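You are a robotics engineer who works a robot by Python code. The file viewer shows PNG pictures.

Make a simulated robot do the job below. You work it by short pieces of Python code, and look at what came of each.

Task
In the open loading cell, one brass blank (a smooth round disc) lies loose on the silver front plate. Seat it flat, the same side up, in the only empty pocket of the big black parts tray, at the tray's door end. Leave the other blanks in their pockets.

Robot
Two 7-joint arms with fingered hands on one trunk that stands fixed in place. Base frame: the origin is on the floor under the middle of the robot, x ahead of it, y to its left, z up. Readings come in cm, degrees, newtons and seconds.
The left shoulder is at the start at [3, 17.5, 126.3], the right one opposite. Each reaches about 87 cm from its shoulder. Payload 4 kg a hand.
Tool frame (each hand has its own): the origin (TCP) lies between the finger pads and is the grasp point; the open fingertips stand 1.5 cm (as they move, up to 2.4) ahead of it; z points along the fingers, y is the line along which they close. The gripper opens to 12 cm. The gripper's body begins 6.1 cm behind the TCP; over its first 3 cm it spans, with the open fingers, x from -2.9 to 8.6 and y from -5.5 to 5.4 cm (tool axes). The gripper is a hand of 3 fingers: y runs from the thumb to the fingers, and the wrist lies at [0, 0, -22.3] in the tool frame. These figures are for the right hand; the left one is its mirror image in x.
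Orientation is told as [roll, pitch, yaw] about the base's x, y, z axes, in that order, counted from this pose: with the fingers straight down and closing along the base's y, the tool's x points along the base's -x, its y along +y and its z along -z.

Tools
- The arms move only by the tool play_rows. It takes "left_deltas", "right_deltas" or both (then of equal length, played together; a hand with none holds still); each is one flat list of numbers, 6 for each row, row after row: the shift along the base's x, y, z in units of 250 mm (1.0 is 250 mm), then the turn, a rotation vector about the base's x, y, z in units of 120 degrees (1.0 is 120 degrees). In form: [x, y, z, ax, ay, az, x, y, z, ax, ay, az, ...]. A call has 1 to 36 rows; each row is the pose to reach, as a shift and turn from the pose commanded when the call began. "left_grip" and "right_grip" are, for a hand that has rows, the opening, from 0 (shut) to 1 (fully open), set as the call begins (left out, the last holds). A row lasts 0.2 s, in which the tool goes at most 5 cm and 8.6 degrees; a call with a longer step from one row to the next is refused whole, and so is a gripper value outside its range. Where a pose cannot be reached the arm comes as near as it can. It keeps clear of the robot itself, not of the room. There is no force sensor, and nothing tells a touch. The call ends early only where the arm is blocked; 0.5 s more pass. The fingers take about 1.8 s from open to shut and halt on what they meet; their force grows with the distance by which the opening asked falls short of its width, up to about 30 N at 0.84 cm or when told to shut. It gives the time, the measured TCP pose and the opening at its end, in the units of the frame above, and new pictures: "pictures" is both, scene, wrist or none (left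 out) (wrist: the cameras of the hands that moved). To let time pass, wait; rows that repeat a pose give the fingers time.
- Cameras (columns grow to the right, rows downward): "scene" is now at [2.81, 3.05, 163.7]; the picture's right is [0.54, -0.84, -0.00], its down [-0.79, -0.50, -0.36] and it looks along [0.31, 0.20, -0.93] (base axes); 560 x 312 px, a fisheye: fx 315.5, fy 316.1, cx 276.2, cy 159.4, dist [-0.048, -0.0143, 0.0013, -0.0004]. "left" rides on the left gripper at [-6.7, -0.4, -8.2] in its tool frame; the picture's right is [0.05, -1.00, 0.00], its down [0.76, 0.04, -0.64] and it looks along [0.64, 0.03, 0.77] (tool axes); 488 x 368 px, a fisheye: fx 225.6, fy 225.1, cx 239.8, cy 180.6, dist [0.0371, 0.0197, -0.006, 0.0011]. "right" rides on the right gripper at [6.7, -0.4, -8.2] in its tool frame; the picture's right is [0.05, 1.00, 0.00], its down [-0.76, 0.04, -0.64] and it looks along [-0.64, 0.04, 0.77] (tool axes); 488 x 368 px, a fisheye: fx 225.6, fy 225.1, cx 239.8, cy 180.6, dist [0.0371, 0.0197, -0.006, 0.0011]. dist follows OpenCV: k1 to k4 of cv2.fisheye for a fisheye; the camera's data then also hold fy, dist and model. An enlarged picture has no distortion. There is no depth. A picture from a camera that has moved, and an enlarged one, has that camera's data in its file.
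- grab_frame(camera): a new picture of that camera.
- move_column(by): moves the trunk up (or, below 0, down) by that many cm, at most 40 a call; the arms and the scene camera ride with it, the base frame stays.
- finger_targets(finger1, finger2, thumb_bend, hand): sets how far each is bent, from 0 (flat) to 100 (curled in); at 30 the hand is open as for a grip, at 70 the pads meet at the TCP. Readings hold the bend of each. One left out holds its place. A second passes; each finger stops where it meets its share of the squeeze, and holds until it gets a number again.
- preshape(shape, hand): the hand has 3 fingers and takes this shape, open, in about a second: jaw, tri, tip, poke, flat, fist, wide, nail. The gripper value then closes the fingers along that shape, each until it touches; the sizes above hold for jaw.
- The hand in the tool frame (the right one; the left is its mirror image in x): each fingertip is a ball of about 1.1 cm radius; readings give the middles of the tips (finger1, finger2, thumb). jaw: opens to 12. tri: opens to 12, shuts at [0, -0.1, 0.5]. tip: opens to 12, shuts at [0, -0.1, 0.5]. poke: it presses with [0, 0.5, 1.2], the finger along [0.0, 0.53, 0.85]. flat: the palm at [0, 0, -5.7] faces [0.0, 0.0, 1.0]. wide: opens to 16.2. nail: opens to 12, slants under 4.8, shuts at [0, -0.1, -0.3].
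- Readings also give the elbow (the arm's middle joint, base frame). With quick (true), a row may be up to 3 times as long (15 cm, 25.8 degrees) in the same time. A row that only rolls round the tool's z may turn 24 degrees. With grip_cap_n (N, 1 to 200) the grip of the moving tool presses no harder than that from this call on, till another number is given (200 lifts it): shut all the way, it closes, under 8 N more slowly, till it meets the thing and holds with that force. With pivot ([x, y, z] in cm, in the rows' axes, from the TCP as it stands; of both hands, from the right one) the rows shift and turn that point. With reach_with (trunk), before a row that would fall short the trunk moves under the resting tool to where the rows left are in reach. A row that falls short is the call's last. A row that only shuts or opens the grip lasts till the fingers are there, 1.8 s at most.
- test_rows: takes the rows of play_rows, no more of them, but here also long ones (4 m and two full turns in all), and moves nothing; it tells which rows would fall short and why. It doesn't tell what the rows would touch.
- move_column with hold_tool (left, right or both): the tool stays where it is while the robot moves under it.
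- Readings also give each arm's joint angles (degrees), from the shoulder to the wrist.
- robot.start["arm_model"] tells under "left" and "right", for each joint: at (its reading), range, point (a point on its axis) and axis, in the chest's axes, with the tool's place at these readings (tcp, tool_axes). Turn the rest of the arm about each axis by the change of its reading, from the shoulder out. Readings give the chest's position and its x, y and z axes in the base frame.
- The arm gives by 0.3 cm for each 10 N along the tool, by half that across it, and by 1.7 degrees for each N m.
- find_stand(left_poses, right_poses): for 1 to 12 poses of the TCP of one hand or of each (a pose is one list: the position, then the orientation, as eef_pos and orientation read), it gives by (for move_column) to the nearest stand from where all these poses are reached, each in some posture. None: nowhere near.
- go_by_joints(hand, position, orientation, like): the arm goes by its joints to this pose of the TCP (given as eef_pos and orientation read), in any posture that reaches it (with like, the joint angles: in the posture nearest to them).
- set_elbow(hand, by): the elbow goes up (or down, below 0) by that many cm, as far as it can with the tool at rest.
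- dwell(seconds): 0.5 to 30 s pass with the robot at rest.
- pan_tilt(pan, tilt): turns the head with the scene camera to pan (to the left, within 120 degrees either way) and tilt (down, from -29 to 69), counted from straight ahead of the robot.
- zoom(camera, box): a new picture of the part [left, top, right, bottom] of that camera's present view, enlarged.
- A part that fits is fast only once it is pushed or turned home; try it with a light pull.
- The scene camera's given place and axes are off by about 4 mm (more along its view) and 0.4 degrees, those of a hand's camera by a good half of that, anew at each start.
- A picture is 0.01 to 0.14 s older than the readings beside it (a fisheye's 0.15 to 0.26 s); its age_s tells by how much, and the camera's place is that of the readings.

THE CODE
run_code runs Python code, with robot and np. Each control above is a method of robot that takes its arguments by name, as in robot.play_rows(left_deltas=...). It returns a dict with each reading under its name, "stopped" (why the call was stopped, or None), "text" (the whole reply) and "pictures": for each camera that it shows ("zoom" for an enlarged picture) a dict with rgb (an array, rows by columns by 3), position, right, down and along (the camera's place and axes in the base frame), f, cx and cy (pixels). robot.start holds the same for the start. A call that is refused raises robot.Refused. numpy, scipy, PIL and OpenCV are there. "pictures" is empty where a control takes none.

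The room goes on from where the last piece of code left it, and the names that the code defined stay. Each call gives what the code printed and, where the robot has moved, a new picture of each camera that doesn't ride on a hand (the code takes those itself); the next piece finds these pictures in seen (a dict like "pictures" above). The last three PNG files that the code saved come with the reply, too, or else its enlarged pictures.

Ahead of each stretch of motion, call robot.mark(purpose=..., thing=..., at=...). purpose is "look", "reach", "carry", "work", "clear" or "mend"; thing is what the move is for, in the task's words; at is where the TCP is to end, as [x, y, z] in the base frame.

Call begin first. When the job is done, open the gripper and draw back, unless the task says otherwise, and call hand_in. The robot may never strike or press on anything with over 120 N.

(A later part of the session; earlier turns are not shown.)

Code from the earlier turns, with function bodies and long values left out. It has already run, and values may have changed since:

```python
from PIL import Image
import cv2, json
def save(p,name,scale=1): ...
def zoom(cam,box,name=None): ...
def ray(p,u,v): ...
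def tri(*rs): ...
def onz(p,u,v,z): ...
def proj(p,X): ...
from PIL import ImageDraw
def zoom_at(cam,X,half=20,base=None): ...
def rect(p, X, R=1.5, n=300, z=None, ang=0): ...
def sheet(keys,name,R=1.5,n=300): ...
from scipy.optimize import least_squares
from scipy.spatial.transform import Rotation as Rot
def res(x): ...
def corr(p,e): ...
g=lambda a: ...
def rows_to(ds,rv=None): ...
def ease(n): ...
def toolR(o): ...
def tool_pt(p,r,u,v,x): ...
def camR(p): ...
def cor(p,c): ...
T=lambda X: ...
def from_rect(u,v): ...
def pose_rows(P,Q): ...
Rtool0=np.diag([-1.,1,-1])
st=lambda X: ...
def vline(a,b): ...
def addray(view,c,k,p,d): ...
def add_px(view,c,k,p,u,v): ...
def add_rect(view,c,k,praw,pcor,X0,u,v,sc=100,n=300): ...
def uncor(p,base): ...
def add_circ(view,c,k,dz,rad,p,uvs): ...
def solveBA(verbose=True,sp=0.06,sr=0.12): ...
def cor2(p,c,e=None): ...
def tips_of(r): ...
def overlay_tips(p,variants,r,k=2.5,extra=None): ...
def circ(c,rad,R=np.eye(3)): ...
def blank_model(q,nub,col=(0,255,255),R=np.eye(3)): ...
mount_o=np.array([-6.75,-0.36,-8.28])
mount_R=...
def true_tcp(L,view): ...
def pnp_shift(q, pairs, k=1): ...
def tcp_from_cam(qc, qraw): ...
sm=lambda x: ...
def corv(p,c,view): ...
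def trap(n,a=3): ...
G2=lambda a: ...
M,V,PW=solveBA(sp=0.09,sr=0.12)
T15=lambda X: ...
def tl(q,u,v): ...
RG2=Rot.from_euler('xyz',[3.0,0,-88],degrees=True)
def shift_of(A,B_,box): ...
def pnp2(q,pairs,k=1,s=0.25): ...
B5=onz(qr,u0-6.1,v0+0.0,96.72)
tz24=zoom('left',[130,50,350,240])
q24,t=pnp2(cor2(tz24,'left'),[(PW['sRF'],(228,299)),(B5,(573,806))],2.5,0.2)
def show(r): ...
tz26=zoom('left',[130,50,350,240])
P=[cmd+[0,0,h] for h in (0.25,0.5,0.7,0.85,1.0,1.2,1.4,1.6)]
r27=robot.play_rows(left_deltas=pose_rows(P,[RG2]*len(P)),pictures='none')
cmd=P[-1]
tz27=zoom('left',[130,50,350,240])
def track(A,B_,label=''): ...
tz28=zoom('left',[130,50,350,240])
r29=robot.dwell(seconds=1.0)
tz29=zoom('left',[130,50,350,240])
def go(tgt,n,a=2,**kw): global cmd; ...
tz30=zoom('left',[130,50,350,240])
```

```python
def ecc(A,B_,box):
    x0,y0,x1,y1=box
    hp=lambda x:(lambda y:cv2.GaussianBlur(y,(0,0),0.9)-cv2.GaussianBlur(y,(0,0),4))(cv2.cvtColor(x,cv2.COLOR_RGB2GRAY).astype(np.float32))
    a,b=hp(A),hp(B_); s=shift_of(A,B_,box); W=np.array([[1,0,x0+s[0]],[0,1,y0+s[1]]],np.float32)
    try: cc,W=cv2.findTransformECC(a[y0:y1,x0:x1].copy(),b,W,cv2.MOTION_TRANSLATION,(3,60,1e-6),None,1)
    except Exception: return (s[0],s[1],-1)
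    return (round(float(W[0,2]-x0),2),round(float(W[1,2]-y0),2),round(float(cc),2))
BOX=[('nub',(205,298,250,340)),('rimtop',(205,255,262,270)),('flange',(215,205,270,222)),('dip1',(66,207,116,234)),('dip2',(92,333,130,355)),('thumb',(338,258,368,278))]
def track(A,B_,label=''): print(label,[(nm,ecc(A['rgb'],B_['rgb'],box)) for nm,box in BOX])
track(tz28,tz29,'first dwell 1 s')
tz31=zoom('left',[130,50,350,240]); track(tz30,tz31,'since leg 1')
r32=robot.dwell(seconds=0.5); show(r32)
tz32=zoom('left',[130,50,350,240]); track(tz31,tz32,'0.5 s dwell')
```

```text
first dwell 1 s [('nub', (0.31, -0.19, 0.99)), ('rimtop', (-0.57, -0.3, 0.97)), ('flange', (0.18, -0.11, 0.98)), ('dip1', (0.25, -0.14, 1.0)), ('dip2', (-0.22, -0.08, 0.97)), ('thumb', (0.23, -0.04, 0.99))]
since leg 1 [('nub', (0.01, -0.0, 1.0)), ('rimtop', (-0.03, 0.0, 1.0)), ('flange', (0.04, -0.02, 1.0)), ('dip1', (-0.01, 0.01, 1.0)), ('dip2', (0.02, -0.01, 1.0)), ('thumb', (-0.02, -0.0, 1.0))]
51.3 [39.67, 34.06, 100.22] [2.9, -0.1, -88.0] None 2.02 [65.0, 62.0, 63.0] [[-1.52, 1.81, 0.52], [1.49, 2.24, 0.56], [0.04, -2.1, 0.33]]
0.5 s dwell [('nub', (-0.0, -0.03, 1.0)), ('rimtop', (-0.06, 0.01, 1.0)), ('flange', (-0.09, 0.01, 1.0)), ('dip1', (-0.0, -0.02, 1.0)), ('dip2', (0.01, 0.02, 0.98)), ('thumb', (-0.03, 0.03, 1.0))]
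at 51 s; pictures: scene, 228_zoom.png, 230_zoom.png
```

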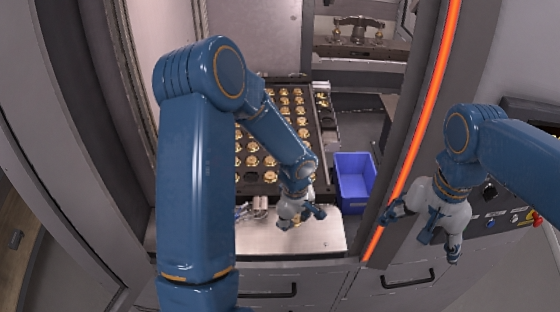

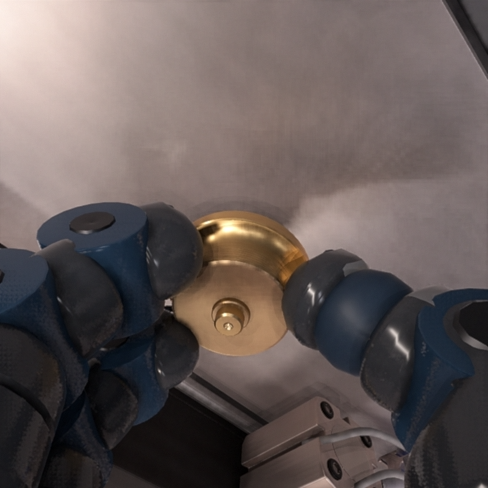

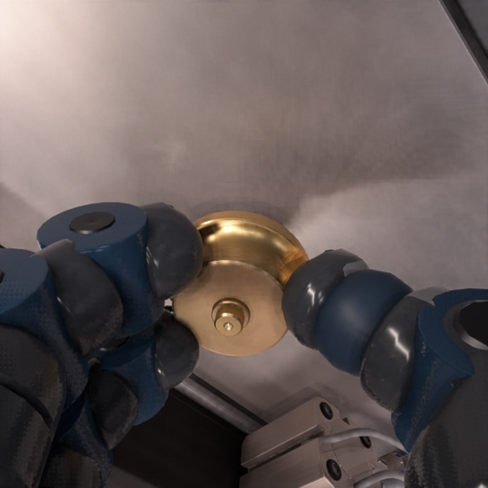

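```python
r33=go([40.1,36.2,102.0],10,a=2)
tz33=zoom('left',[130,50,350,240]); track(tz32,tz33,'leg 2')
Image.fromarray(np.hstack([g(tz32['rgb'][150:420,40:420]),g(tz33['rgb'][150:420,40:420])])).resize((1900,675),Image.BICUBIC).save('a.png')
```

```text
53.8 [40.23, 36.16, 102.0] [2.8, -0.1, -88.0] None 2.15 [66.0, 63.0, 63.0] [[-1.45, 1.79, 0.4], [1.55, 2.14, 0.51], [0.04, -2.1, 0.33]]
leg 2 [('nub', (2.73, -0.35, 0.96)), ('rimtop', (2.55, -0.65, 0.85)), ('flange', (8.0, 8.0, -1)), ('dip1', (-1.09, 0.49, 0.82)), ('dip2', (1.21, 0.67, 0.87)), ('thumb', (2.65, -0.45, 0.99))]
at 54 s; pictures: scene, a.png
```

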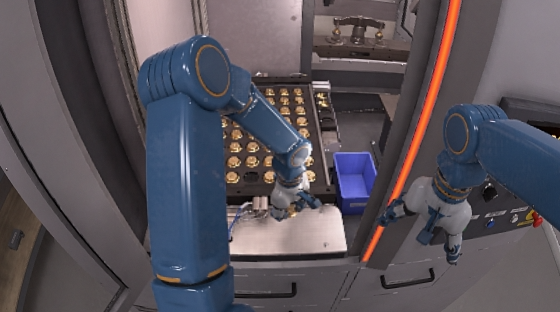

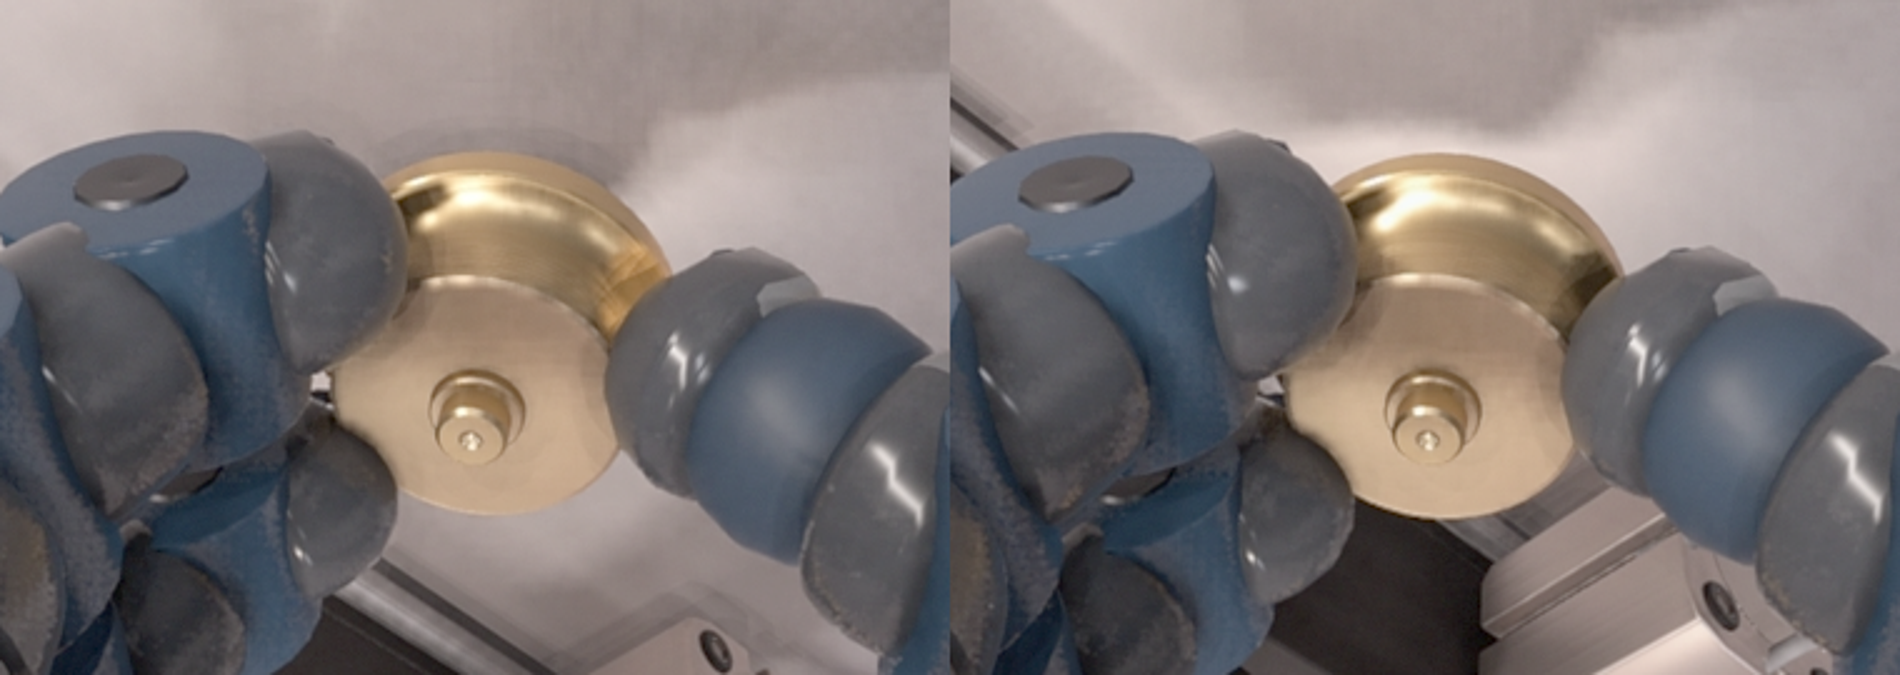

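```python
pk=np.array([42.29,53.18,100.63])
def in_tool_ray(p,u,v):
    # ray of a left-camera pixel in the tool frame, by the mount alone
    e=M['left']; Rc=mount_R@Rot.from_rotvec(np.radians(e[3:])).as_matrix(); o=mount_o+mount_R@e[:3]
    return o,Rc@(camR(p).T@ray(p,u,v)[1])
o,d=in_tool_ray(tz33,(1427-950)/2.5+40,440/2.5+150)
for z in (-0.1,0.0,0.1): print(o+d*(z-o[2])/d[2])
nub_tool=o+d*(0.0-o[2])/d[2]
seat=pk-RG2.as_matrix()@Rtool0@nub_tool; print('seat',seat)
hover=np.r_[seat[:2]-[0.08,0.1],103.0]
n=26; exy=trap(n,4); tt=np.arange(1,n+1)/n
P=[np.r_[cmd[:2]+(hover[:2]-cmd[:2])*a, cmd[2]+1.3*sm(t_/0.27)+(hover[2]-cmd[2]-1.3)*sm((t_-0.8)/0.2)] for a,t_ in zip(exy,tt)]
for p_ in P[:8]+P[-6:]: print(p_,round(st(p_)[1],1))
```

```text
[ 0.19  0.24 -0.1 ]
[0.28 0.25 0.  ]
[0.36 0.26 0.1 ]
seat [ 42.05  52.9  100.62]
[ 40.12  36.33 102.07] 54.1
[ 40.15  36.64 102.26] 54.3
[ 40.21  37.18 102.51] 54.7
[ 40.29  37.89 102.79] 55.3
[ 40.37  38.62 103.04] 55.9
[ 40.46  39.36 103.23] 56.4
[ 40.54  40.09 103.3 ] 57.0
[ 40.62  40.83 103.3 ] 57.6
[ 41.7   50.37 103.3 ] 65.1
[ 41.78  51.11 103.26] 65.7
[ 41.86  51.82 103.18] 66.2
[ 41.92  52.36 103.1 ] 66.7
[ 41.95  52.66 103.03] 66.9
[ 41.97  52.8  103.  ] 67.0
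at 54 s; pictures: none, as the robot has not moved
```

```python
r34=robot.play_rows(left_deltas=pose_rows(P,[RG2]*n),pictures='none'); cmd=P[-1]; show(r34)
L34=robot.grab_frame(camera='left')['pictures']['left']; save(L34,'a.png',2)
tz34=zoom('left',[130,50,350,240]); track(tz33,tz34,'leg 3')
q=cor2(tz34,'left')
ex=[(q,circ(pk-[0,0,1.2],2.18),(255,255,0))]
overlay_tips(tz34,[],r34,k=2.5,extra=ex).save('b.png')
```

```text
59.3 [41.92, 52.79, 102.93] [2.8, -0.1, -88.0] None 2.11 [65.0, 63.0, 63.0] [[-1.45, 1.79, 0.4], [1.54, 2.16, 0.53], [0.04, -2.1, 0.33]]
leg 3 [('nub', (0.53, -1.5, 0.62)), ('rimtop', (1.39, -1.71, 0.7)), ('flange', (4.13, -7.24, 0.67)), ('dip1', (2.09, -2.24, 0.57)), ('dip2', (0.45, 0.51, 0.76)), ('thumb', (-0.33, -0.04, 0.71))]
at 59 s; pictures: scene, a.png, b.png
```

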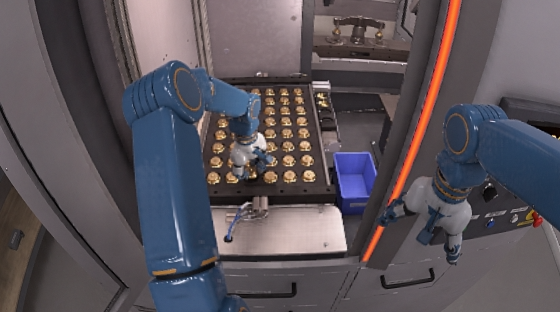

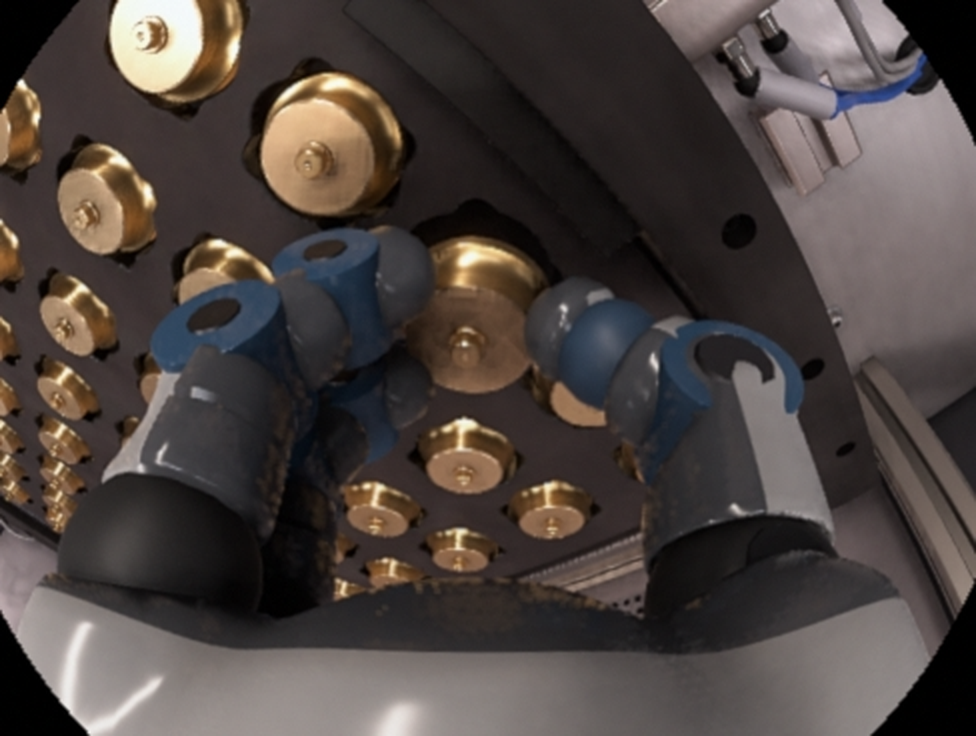

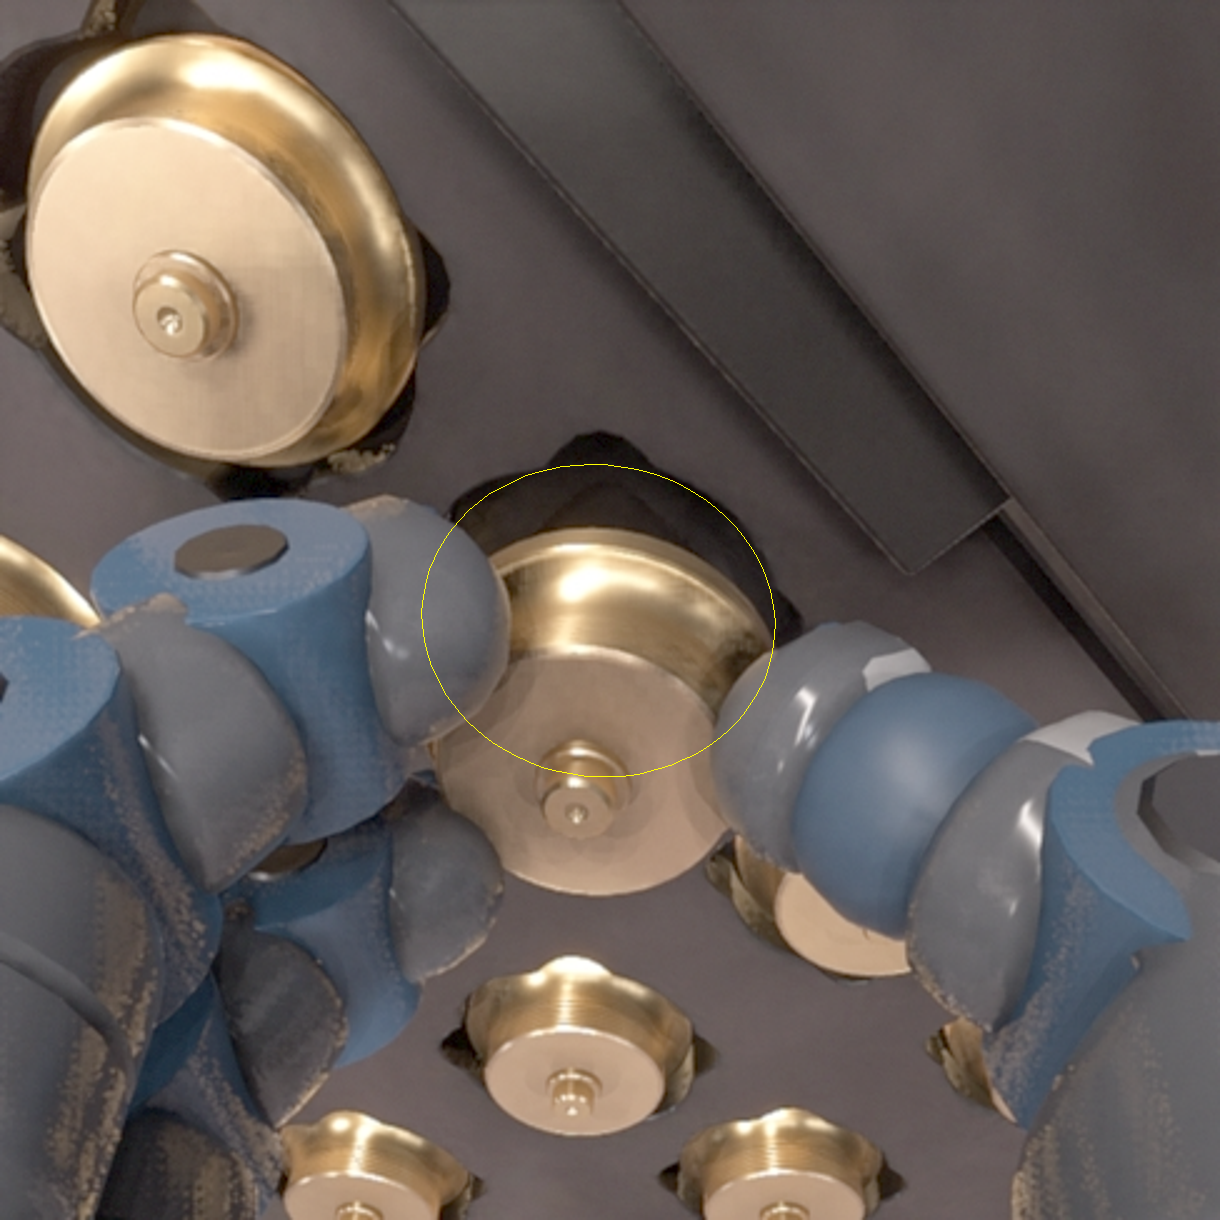

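```python
zb=zoom('left',[185,90,295,205]); Image.fromarray((255*(zb['rgb']/255.)**0.55).astype(np.uint8)).resize((1220,1220),Image.BICUBIC).save('a.png')
vdir=np.array([0.708,0.706,0]); 
m3=PW['m3']; step=m3-(PW['n2']+PW['n4'])/2; print(step)
LM={'n4':PW['n4'],'h3':PW['h3'],'n5':PW['n4']+(PW['n4']-PW['n1'])/3,'m2':PW['n2']+step,'m4':PW['n4']+step,'sLR':PW['sLR']}
for k in LM: print(k,proj(cor2(L34,'left'),LM[k])[0])
ZL34={k:zoom_at('left',LM[k],half=25,base=L34) for k in LM}
ims=[g(rect(cor2(ZL34[k],'left'),LM[k],1.5,300)) for k in LM]
Image.fromarray(np.vstack([np.hstack(ims[:3]),np.hstack(ims[3:])])).save('b.png')
```

```text
[4.59 4.53 0.01]
n4 [152.02  83.65]
h3 [369.61 117.27]
n5 [68.15 18.53]
m2 [230.94 243.06]
m4 [103.12 161.06]
sLR [418.6  163.27]
at 59 s; pictures: a.png, b.png
```

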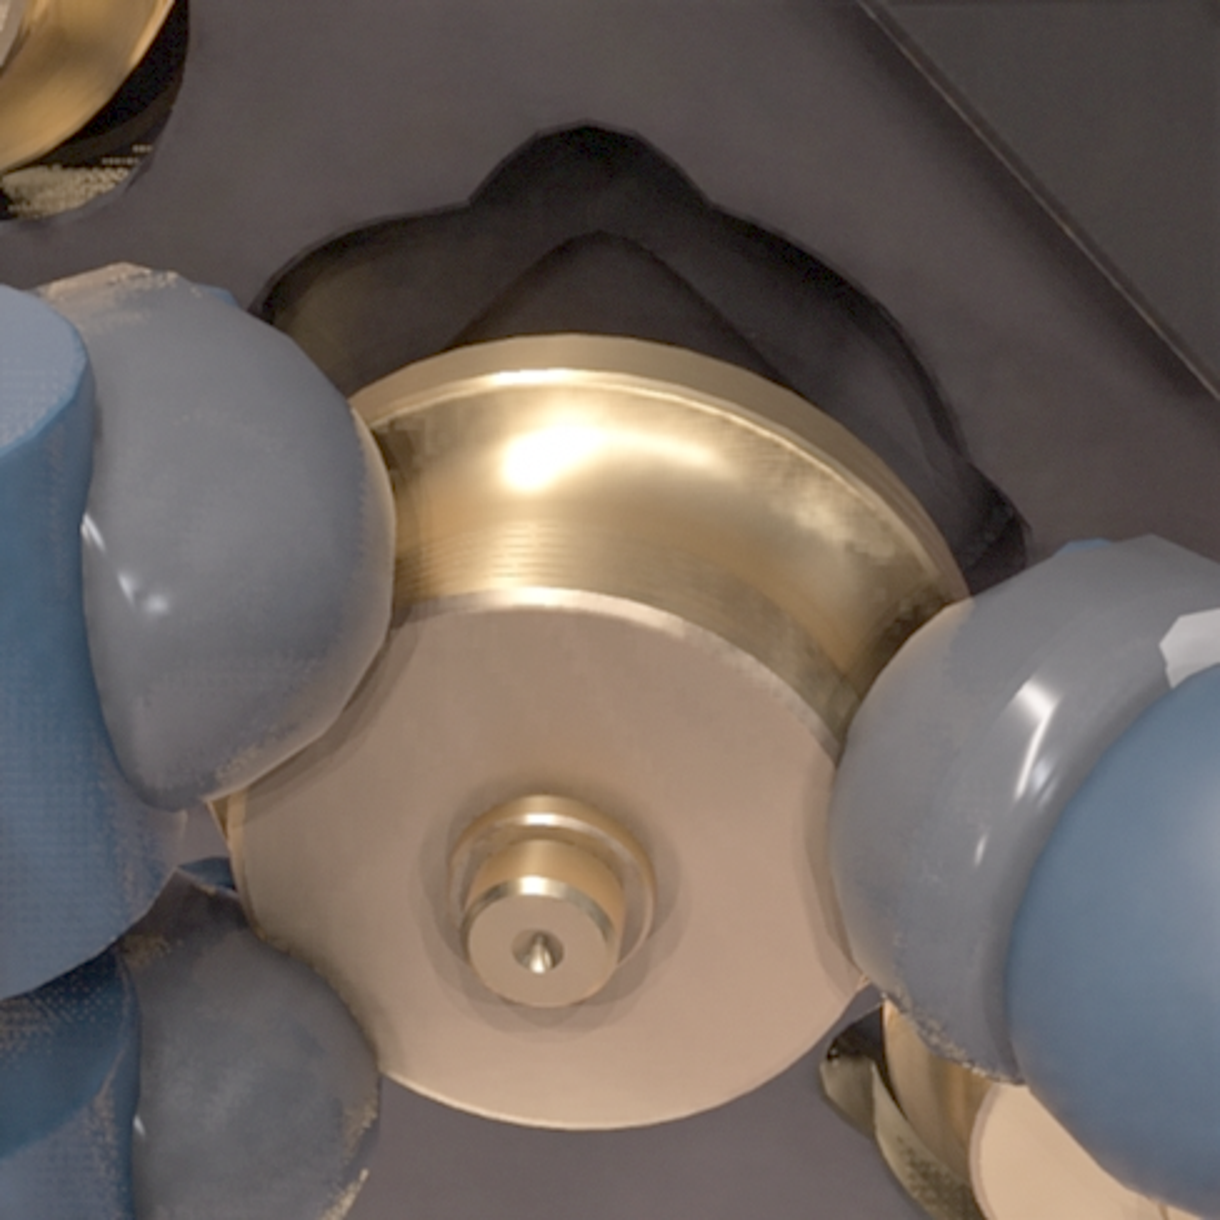

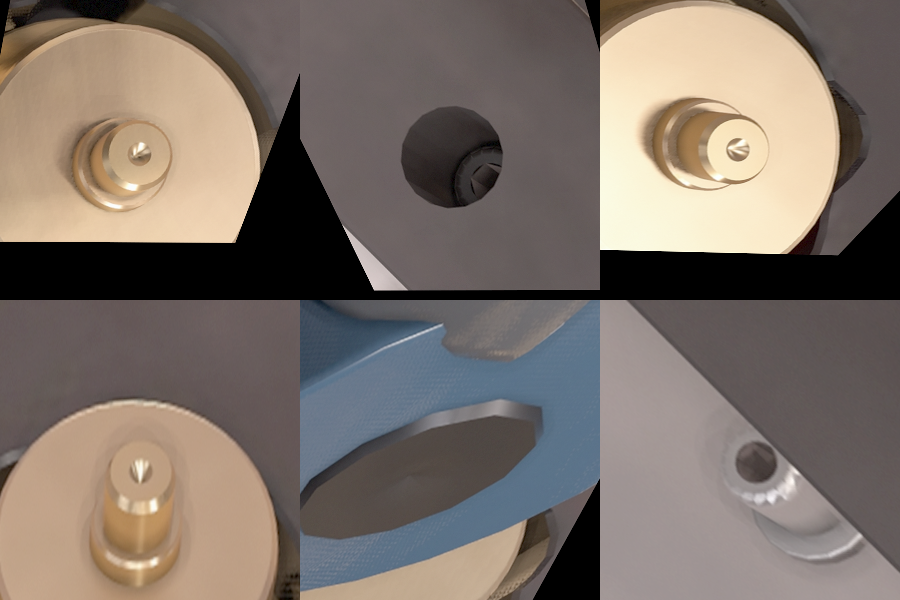

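```python
from scipy.ndimage import map_coordinates
obs34={'n4':(140,153),'h3':(152,157),'n5':(137,149),'m2':(141,170),'sLR':(156,161)}
rays34=[]
for k,(u,v) in obs34.items():
    qq=cor2(ZL34[k],'left'); X=LM[k]+[(u-150)/100,-(v-150)/100,0]; d=X-qq['position']; rays34.append((k,LM[k],d/np.linalg.norm(d)))
o0=cor2(L34,'left')['position']
def f(x):
    R=Rot.from_rotvec(np.radians(x[3:])); return np.r_[np.concatenate([np.cross(X-o0-x[:3],R.apply(d))/(0.03 if k in('n4','h3') else 0.05) for k,X,d in rays34]),x[:3]/0.2,x[3:]/0.2]
s=least_squares(f,np.zeros(6)); print('cam corr',s.x,s.cost)
qb=corr(cor2(zb,'left'),s.x)
zt=100.63-1.2
for nm,uv in [('lobe -y',(587,120)),('cusp',(468,203)),('cusp',(714,205)),('cusp',(970,463)),('lobe -x',(1030,530))]: print(nm,onz(qb,uv[0]/2.5,uv[1]/2.5,zt))
print('sq',onz(qb,600/2.5,232/2.5,zt-0.85))
def edges(p,q,nub,R,dz,rad,angs,w=6):
    img=p['rgb'].astype(float); Y=cv2.GaussianBlur(img[...,0]-img[...,2]+0.3*img[...,0],(0,0),0.7); out=[]
    for a in np.radians(angs):
        c=nub-R[:,2]*dz; e=R@[np.cos(a),np.sin(a),0]; t_=R@[-np.sin(a),np.cos(a),0]
        u=proj(q,c+rad*e)[0]; tg=proj(q,c+rad*e+0.01*t_)[0]-u; nrm=np.array([tg[1],-tg[0]]); nrm/=np.linalg.norm(nrm)
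        if nrm@(u-proj(q,c)[0])<0: nrm=-nrm
        ss=np.linspace(-w,w,8*w+1); pr=map_coordinates(Y,[u[1]+ss*nrm[1],u[0]+ss*nrm[0]],order=3); gr=np.gradient(pr); out.append(u+ss[np.argmin(gr)]*nrm)
    return np.array(out)
def circ_res(q,uvs,c,n_,rad):
    out=[]
    for u,v in uvs:
        o,d=ray(q,u,v); X=o+d*((c-o)@n_)/(d@n_); out.append(np.linalg.norm(X-c)-rad)
    return np.array(out)
# reference: flat on the plate
A_fl=np.arange(-160,-65,8); A_top=np.arange(62,145,8)
ef=edges(tz24,q24,B5,np.eye(3),2.05,2.0,A_fl,4); et=edges(tz24,q24,B5,np.eye(3),0.52,1.45,A_top,4)
rf=2.0+circ_res(q24,ef,B5-[0,0,2.05],np.array([0,0,1.]),2.0); rt=1.45+circ_res(q24,et,B5-[0,0,0.52],np.array([0,0,1.]),1.45); print(rf,rt)
RF,RT=np.median(rf),np.median(rt)
ef=np.array([(355,395),(450,350),(570,333),(700,353),(800,400),(900,490),(965,590)])/2.5; et=np.array([(385,1077),(480,1117),(590,1131),(700,1116),(800,1060),(860,990)])/2.5
def fitblank(q,ef,et,nubuv,x0):
    def f(x):
        n_=Rot.from_rotvec(np.radians([x[3],x[4],0])).apply([0,0,1.])
        return np.r_[circ_res(q,ef,x[:3]-n_*2.05,n_,RF)/0.01,circ_res(q,et,x[:3]-n_*0.52,n_,RT)/0.01,(proj(q,x[:3])[0]-nubuv)/0.7,x[3:]/4]
    s=least_squares(f,x0); return s
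s2=fitblank(qb,ef,et,np.array([540,951])/2.5,np.array([42.2,53.1,103,0,0])); print(s2.x,s2.cost)
Rb=Rot.from_rotvec(np.radians([s2.x[3],s2.x[4],0])).as_matrix()
ef=edges(zb,qb,s2.x[:3],Rb,2.05,RF,A_fl,5); et=edges(zb,qb,s2.x[:3],Rb,0.52,RT,A_top,5)
s2=fitblank(qb,ef,et,np.array([540,951])/2.5,s2.x); print(s2.x,s2.cost,np.sqrt(np.diag(np.linalg.inv(s2.jac.T@s2.jac))))
Rb=Rot.from_rotvec(np.radians([s2.x[3],s2.x[4],0])).as_matrix(); print('flange centre',s2.x[:3]-Rb[:,2]*1.9)
o34,Rt34=tcp_from_cam(qb,zb); print('tcp',o34,cmd,'nub in tool',Rt34.T@(s2.x[:3]-o34))
im=Image.fromarray((255*(zb['rgb']/255.)**0.55).astype(np.uint8)).resize((1220,1220),Image.BICUBIC); d=ImageDraw.Draw(im)
for P_ in (circ(s2.x[:3]-Rb[:,2]*2.05,RF,Rb),circ(s2.x[:3]-Rb[:,2]*0.52,RT,Rb),circ(pk-[0,0,1.2],2.18)): d.line([tuple(x) for x in (proj(qb,P_)+0.3)*2.5],fill=(0,255,255))
im.save('a.png')
```

```text
cam corr [ 0.05  0.01  0.11  0.03  0.   -0.07] 0.32309282132241907
lobe -y [42.28 50.67 99.43]
cusp [42.9  51.09 99.43]
cusp [41.63 51.1  99.43]
cusp [40.2  52.54 99.43]
lobe -x [39.82 52.95 99.43]
sq [42.27 51.59 98.58]
[1.97 1.97 1.97 1.97 1.98 1.99 1.99 1.99 1.99 2.01 2.01 2.01] [1.51 1.51 1.51 1.51 1.51 1.51 1.49 1.5  1.5  1.5  1.5 ]
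[ 42.31  52.92 103.26   2.87   2.71] 7.195312188650924
[ 42.31  52.94 103.24   2.17   2.84] 1.291249492172233 [0.01 0.01 0.01 0.34 0.32]
flange centre [ 42.22  53.02 101.34]
tcp [ 42.1   52.89 102.99] [ 41.97  52.8  103.  ] nub in tool [ 0.05  0.22 -0.24]
at 59 s; pictures: a.png
```

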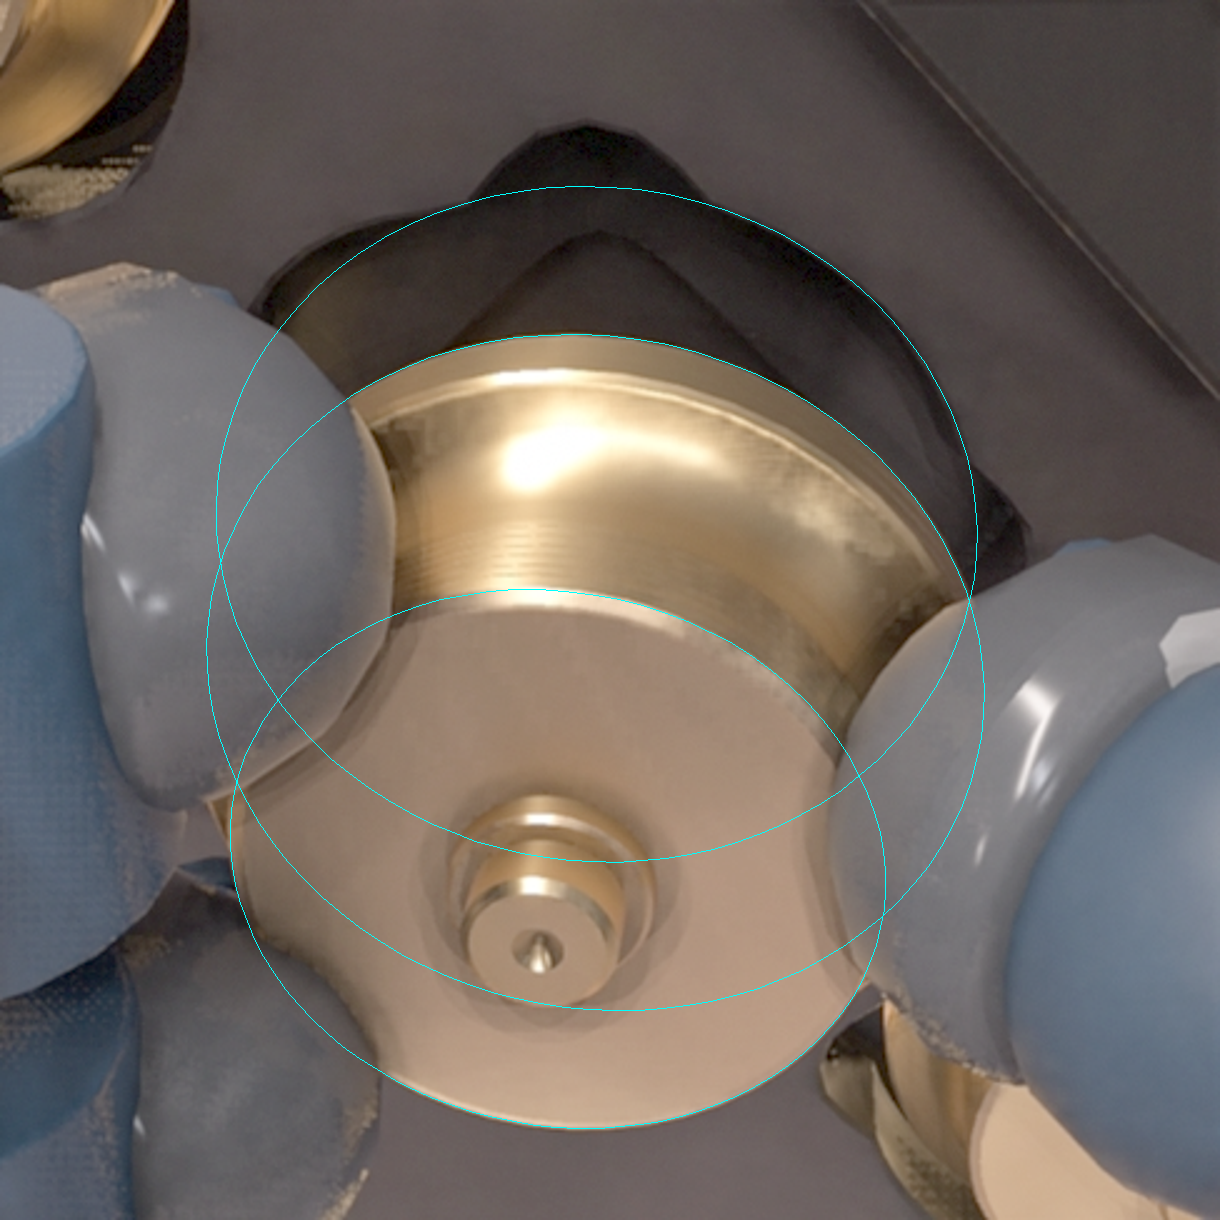

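```python
pk=np.array([42.27,53.18,100.63]); x34=s2.x.copy()
r35=go(cmd+[0.05,0.14,-1.35],7,a=2)
L35=robot.grab_frame(camera='left')['pictures']['left']
zb2=zoom('left',[185,90,295,205]); Image.fromarray((255*(zb2['rgb']/255.)**0.55).astype(np.uint8)).resize((1220,1220),Image.BICUBIC).save('a.png')
S7=robot.grab_frame(camera='scene')['pictures']['scene']
sz=zoom_at('scene',pk-[0,0,1],half=24,base=S7); Image.fromarray((255*(sz['rgb'][140:420,140:420]/255.)**0.55).astype(np.uint8)).resize((1120,1120),Image.BICUBIC).save('b.png')
ZL35={k:zoom_at('left',LM[k],half=25,base=L35) for k in ('n4','h3','m2')}
Image.fromarray(np.hstack([g(rect(cor2(ZL35[k],'left'),LM[k],1.5,300)) for k in ZL35])).save('c.png')
```

```text
60.9 [42.03, 53.07, 101.47] [2.9, -0.1, -88.0] None 2.11 [65.0, 63.0, 63.0] [[-1.45, 1.79, 0.4], [1.54, 2.16, 0.53], [0.04, -2.1, 0.33]]
at 61 s; pictures: scene, a.png, b.png, c.png
```

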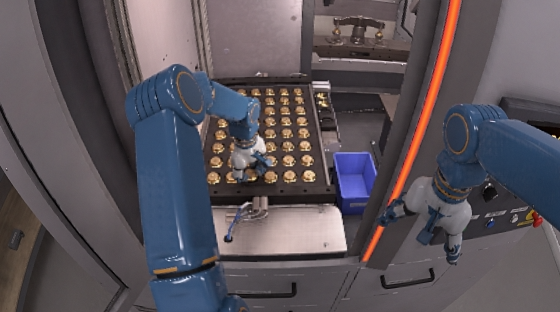

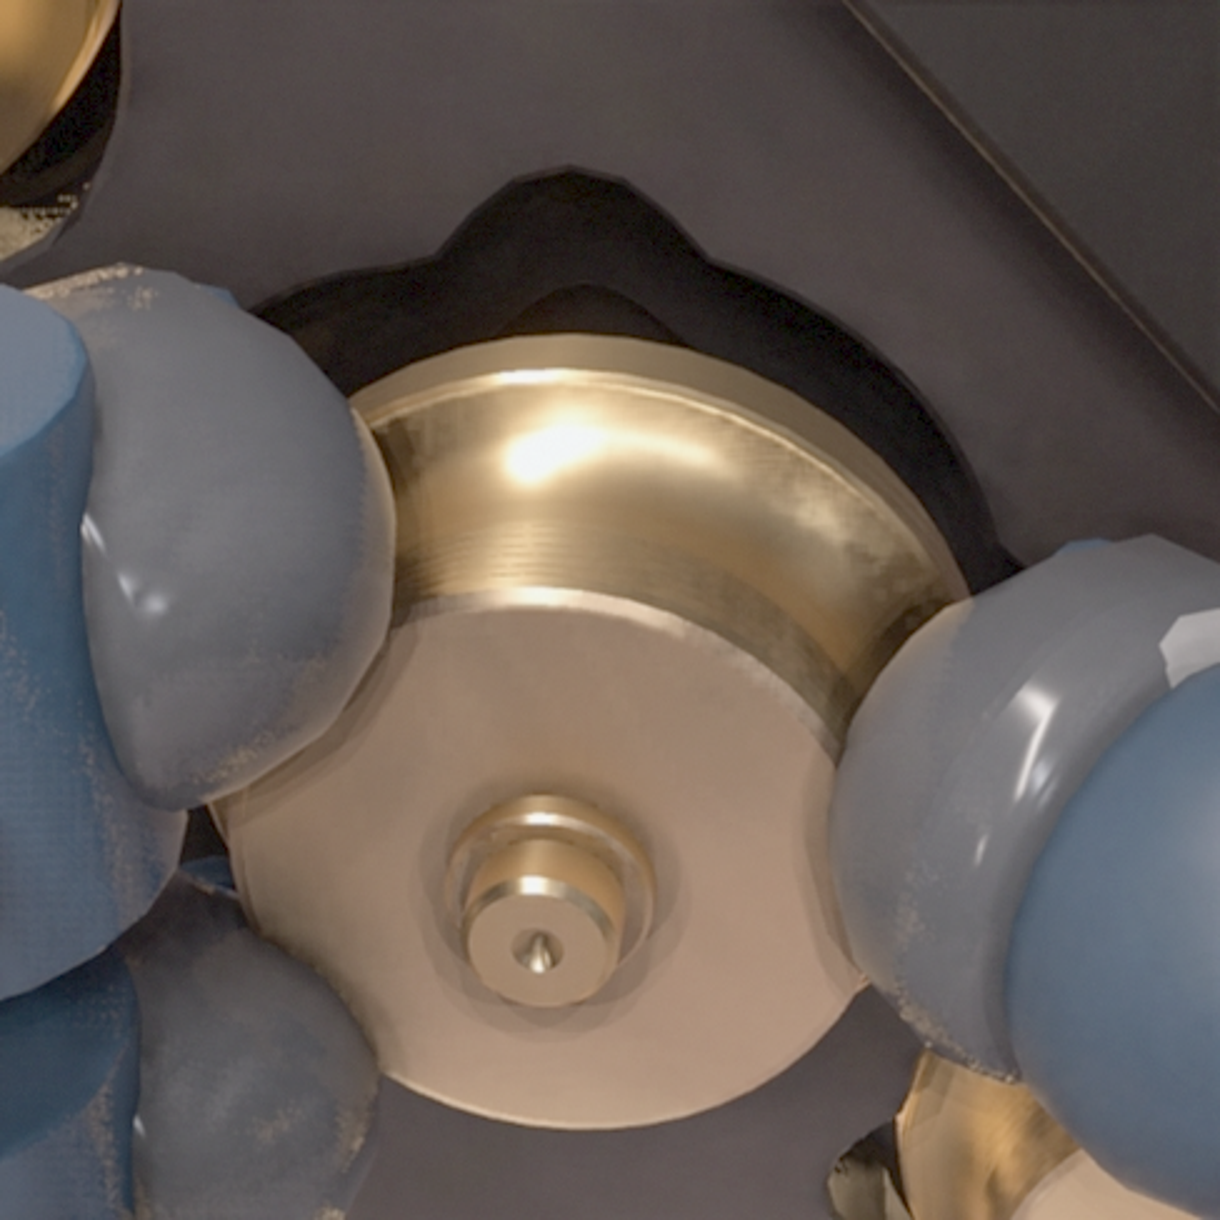

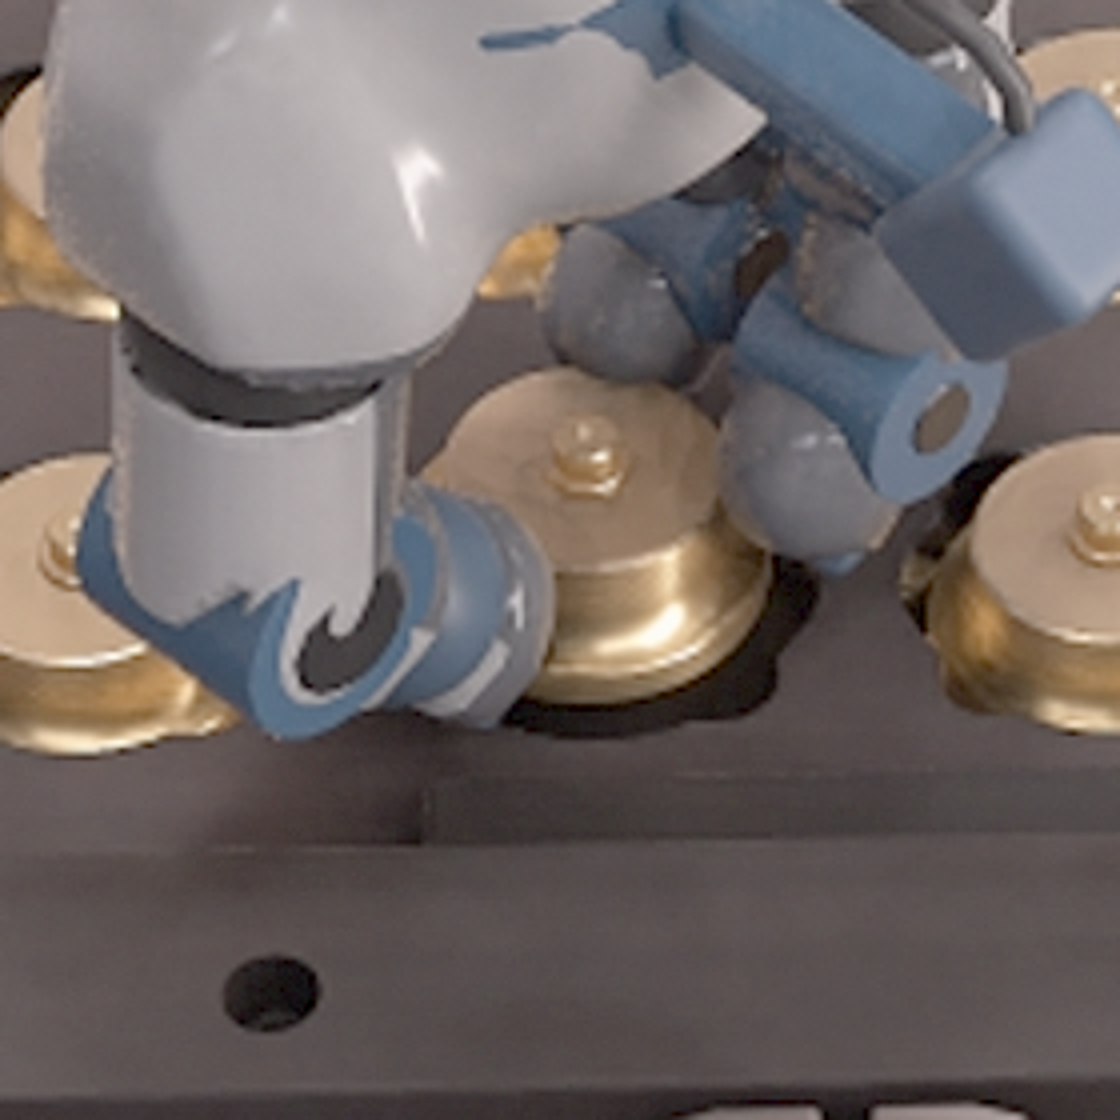

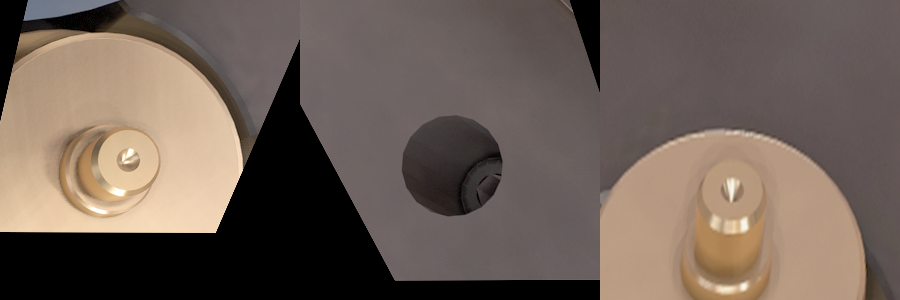

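```python
obs35={'n4':(129,160),'h3':(152,166),'m2':(132,190)}
rays35=[]
for k,(u,v) in obs35.items():
    qq=cor2(ZL35[k],'left'); X=LM[k]+[(u-150)/100,-(v-150)/100,0]; d=X-qq['position']; rays35.append((k,LM[k],d/np.linalg.norm(d)))
qq=cor2(zb2,'left')
for X,uv in [((42.9,51.09,99.43),(712,260)),((41.63,51.1,99.43),(437,256))]: rays35.append(('n4',np.array(X),ray(qq,uv[0]/2.5,uv[1]/2.5)[1]))
o0=qq['position']
def f(x):
    R=Rot.from_rotvec(np.radians(x[3:])); return np.r_[np.concatenate([np.cross(X-o0-x[:3],R.apply(d))/(0.02 if k in('n4','h3') else 0.05) for k,X,d in rays35]),x[:3]/0.2,x[3:]/0.2]
s=least_squares(f,np.zeros(6)); print(s.x,s.cost); qb2=corr(qq,s.x)
Rrel=camR(qb2)@camR(qb).T; nub=qb2['position']+Rrel@(x34[:3]-qb['position']); nrm=Rrel@Rb[:,2]
print('nub',nub,'flange',nub-nrm*1.9,'bottom z',(nub-nrm*2.05)[2],'tcp',tcp_from_cam(qb2,zb2)[0],cmd)
qs=cor2(sz,'scene'); uv=lambda a,b:(140+a/4-0.37,140+b/4-0.37)
dd=[np.array(uv(*p_))-proj(qs,X)[0] for p_,X in (((272,994),PW['h3']),((1106,506),PW['n4']))]; print(dd)
qs['cx']+=np.mean(dd,0)[0]; qs['cy']+=np.mean(dd,0)[1]
print('pred nub',(proj(qs,nub)[0]-140+0.37)*4)
print(tri(ray(qs,*uv(586,437)),ray(qb2,540/2.5,951/2.5)))
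im=Image.fromarray((255*(sz['rgb'][140:420,140:420]/255.)**0.55).astype(np.uint8)).resize((1120,1120),Image.BICUBIC); d=ImageDraw.Draw(im)
for P_ in (circ(nub-nrm*2.05,RF,Rrel@Rb),circ(nub-nrm*0.52,RT,Rrel@Rb),circ(pk-[0,0,1.2],2.18)): d.line([tuple(x) for x in (proj(qs,P_)-140+0.37)*4],fill=(0,255,255))
im.save('a.png')
```

```text
[ 0.2   0.11 -0.08  0.29  0.39  0.03] 3947.4994180779818
nub [ 42.34  53.33 101.61] flange [42.24 53.42 99.71] bottom z 99.56157758539774 tcp [ 42.13  53.28 101.36] [ 42.02  52.94 101.65]
[array([2.37, 0.59]), array([0.53, 1.53])]
pred nub [583.23 442.63]
(array([ 42.34,  53.26, 101.73]), [0.02142338154905488, 0.021423381549024158])
at 61 s; pictures: a.png
```

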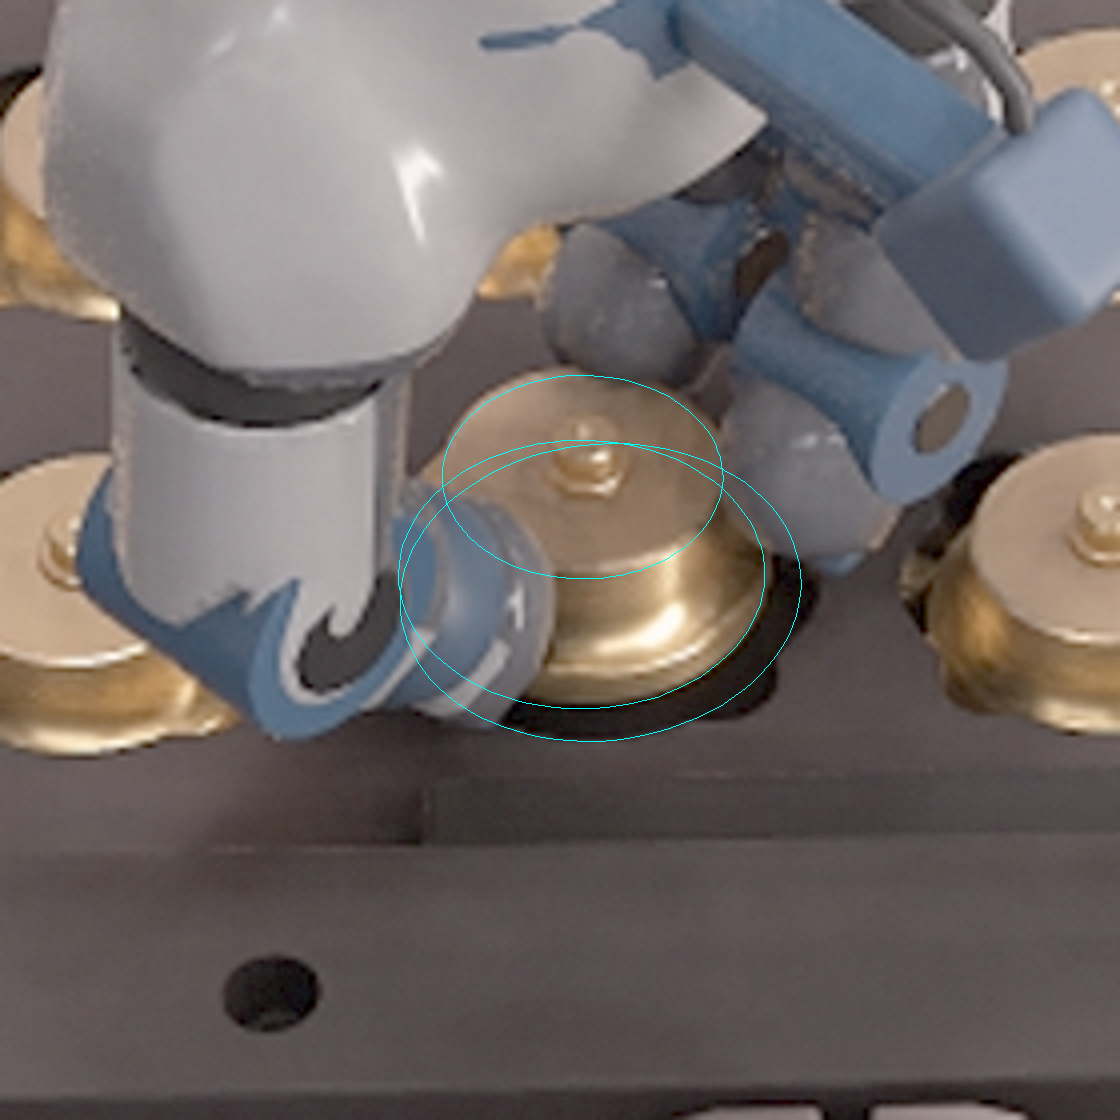

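```python
rays35=rays35[:3]
for X,uv_ in [((42.9,51.09,99.43),(437,256)),((41.63,51.1,99.43),(712,260))]: rays35.append(('n4',np.array(X),ray(qq,uv_[0]/2.5,uv_[1]/2.5)[1]))
s=least_squares(f,np.zeros(6)); print(s.x,s.cost); qb2=corr(qq,s.x)
Rrel=camR(qb2)@camR(qb).T; nub=qb2['position']+Rrel@(x34[:3]-qb['position']); nrm=Rrel@Rb[:,2]
print('nub',nub,'flange',nub-nrm*1.9,'bottom z',(nub-nrm*2.05)[2],'tcp',tcp_from_cam(qb2,zb2)[0],cmd)
print('pred nub',(proj(qs,nub)[0]-140+0.37)*4)
print(tri(ray(qs,*uv(586,437)),ray(qb2,540/2.5,951/2.5)))
im=Image.fromarray((255*(sz['rgb'][140:420,140:420]/255.)**0.55).astype(np.uint8)).resize((1120,1120),Image.BICUBIC); d=ImageDraw.Draw(im)
for P_ in (circ(nub-nrm*2.05,RF,Rrel@Rb),circ(nub-nrm*0.52,RT,Rrel@Rb),circ(pk-[0,0,1.2],2.18)): d.line([tuple(x) for x in (proj(qs,P_)-140+0.37)*4],fill=(0,255,255))
im.save('a.png')
```

```text
[ 0.11  0.06  0.19  0.03  0.01 -0.11] 0.9066532476852381
nub [ 42.32  53.24 101.85] flange [42.22 53.31 99.95] bottom z 99.80058842174827 tcp [ 42.11  53.18 101.6 ] [ 42.02  52.94 101.65]
pred nub [585.98 433.04]
(array([ 42.32,  53.25, 101.8 ]), [0.0184713903215161, 0.01847139032150698])
at 61 s; pictures: a.png
```

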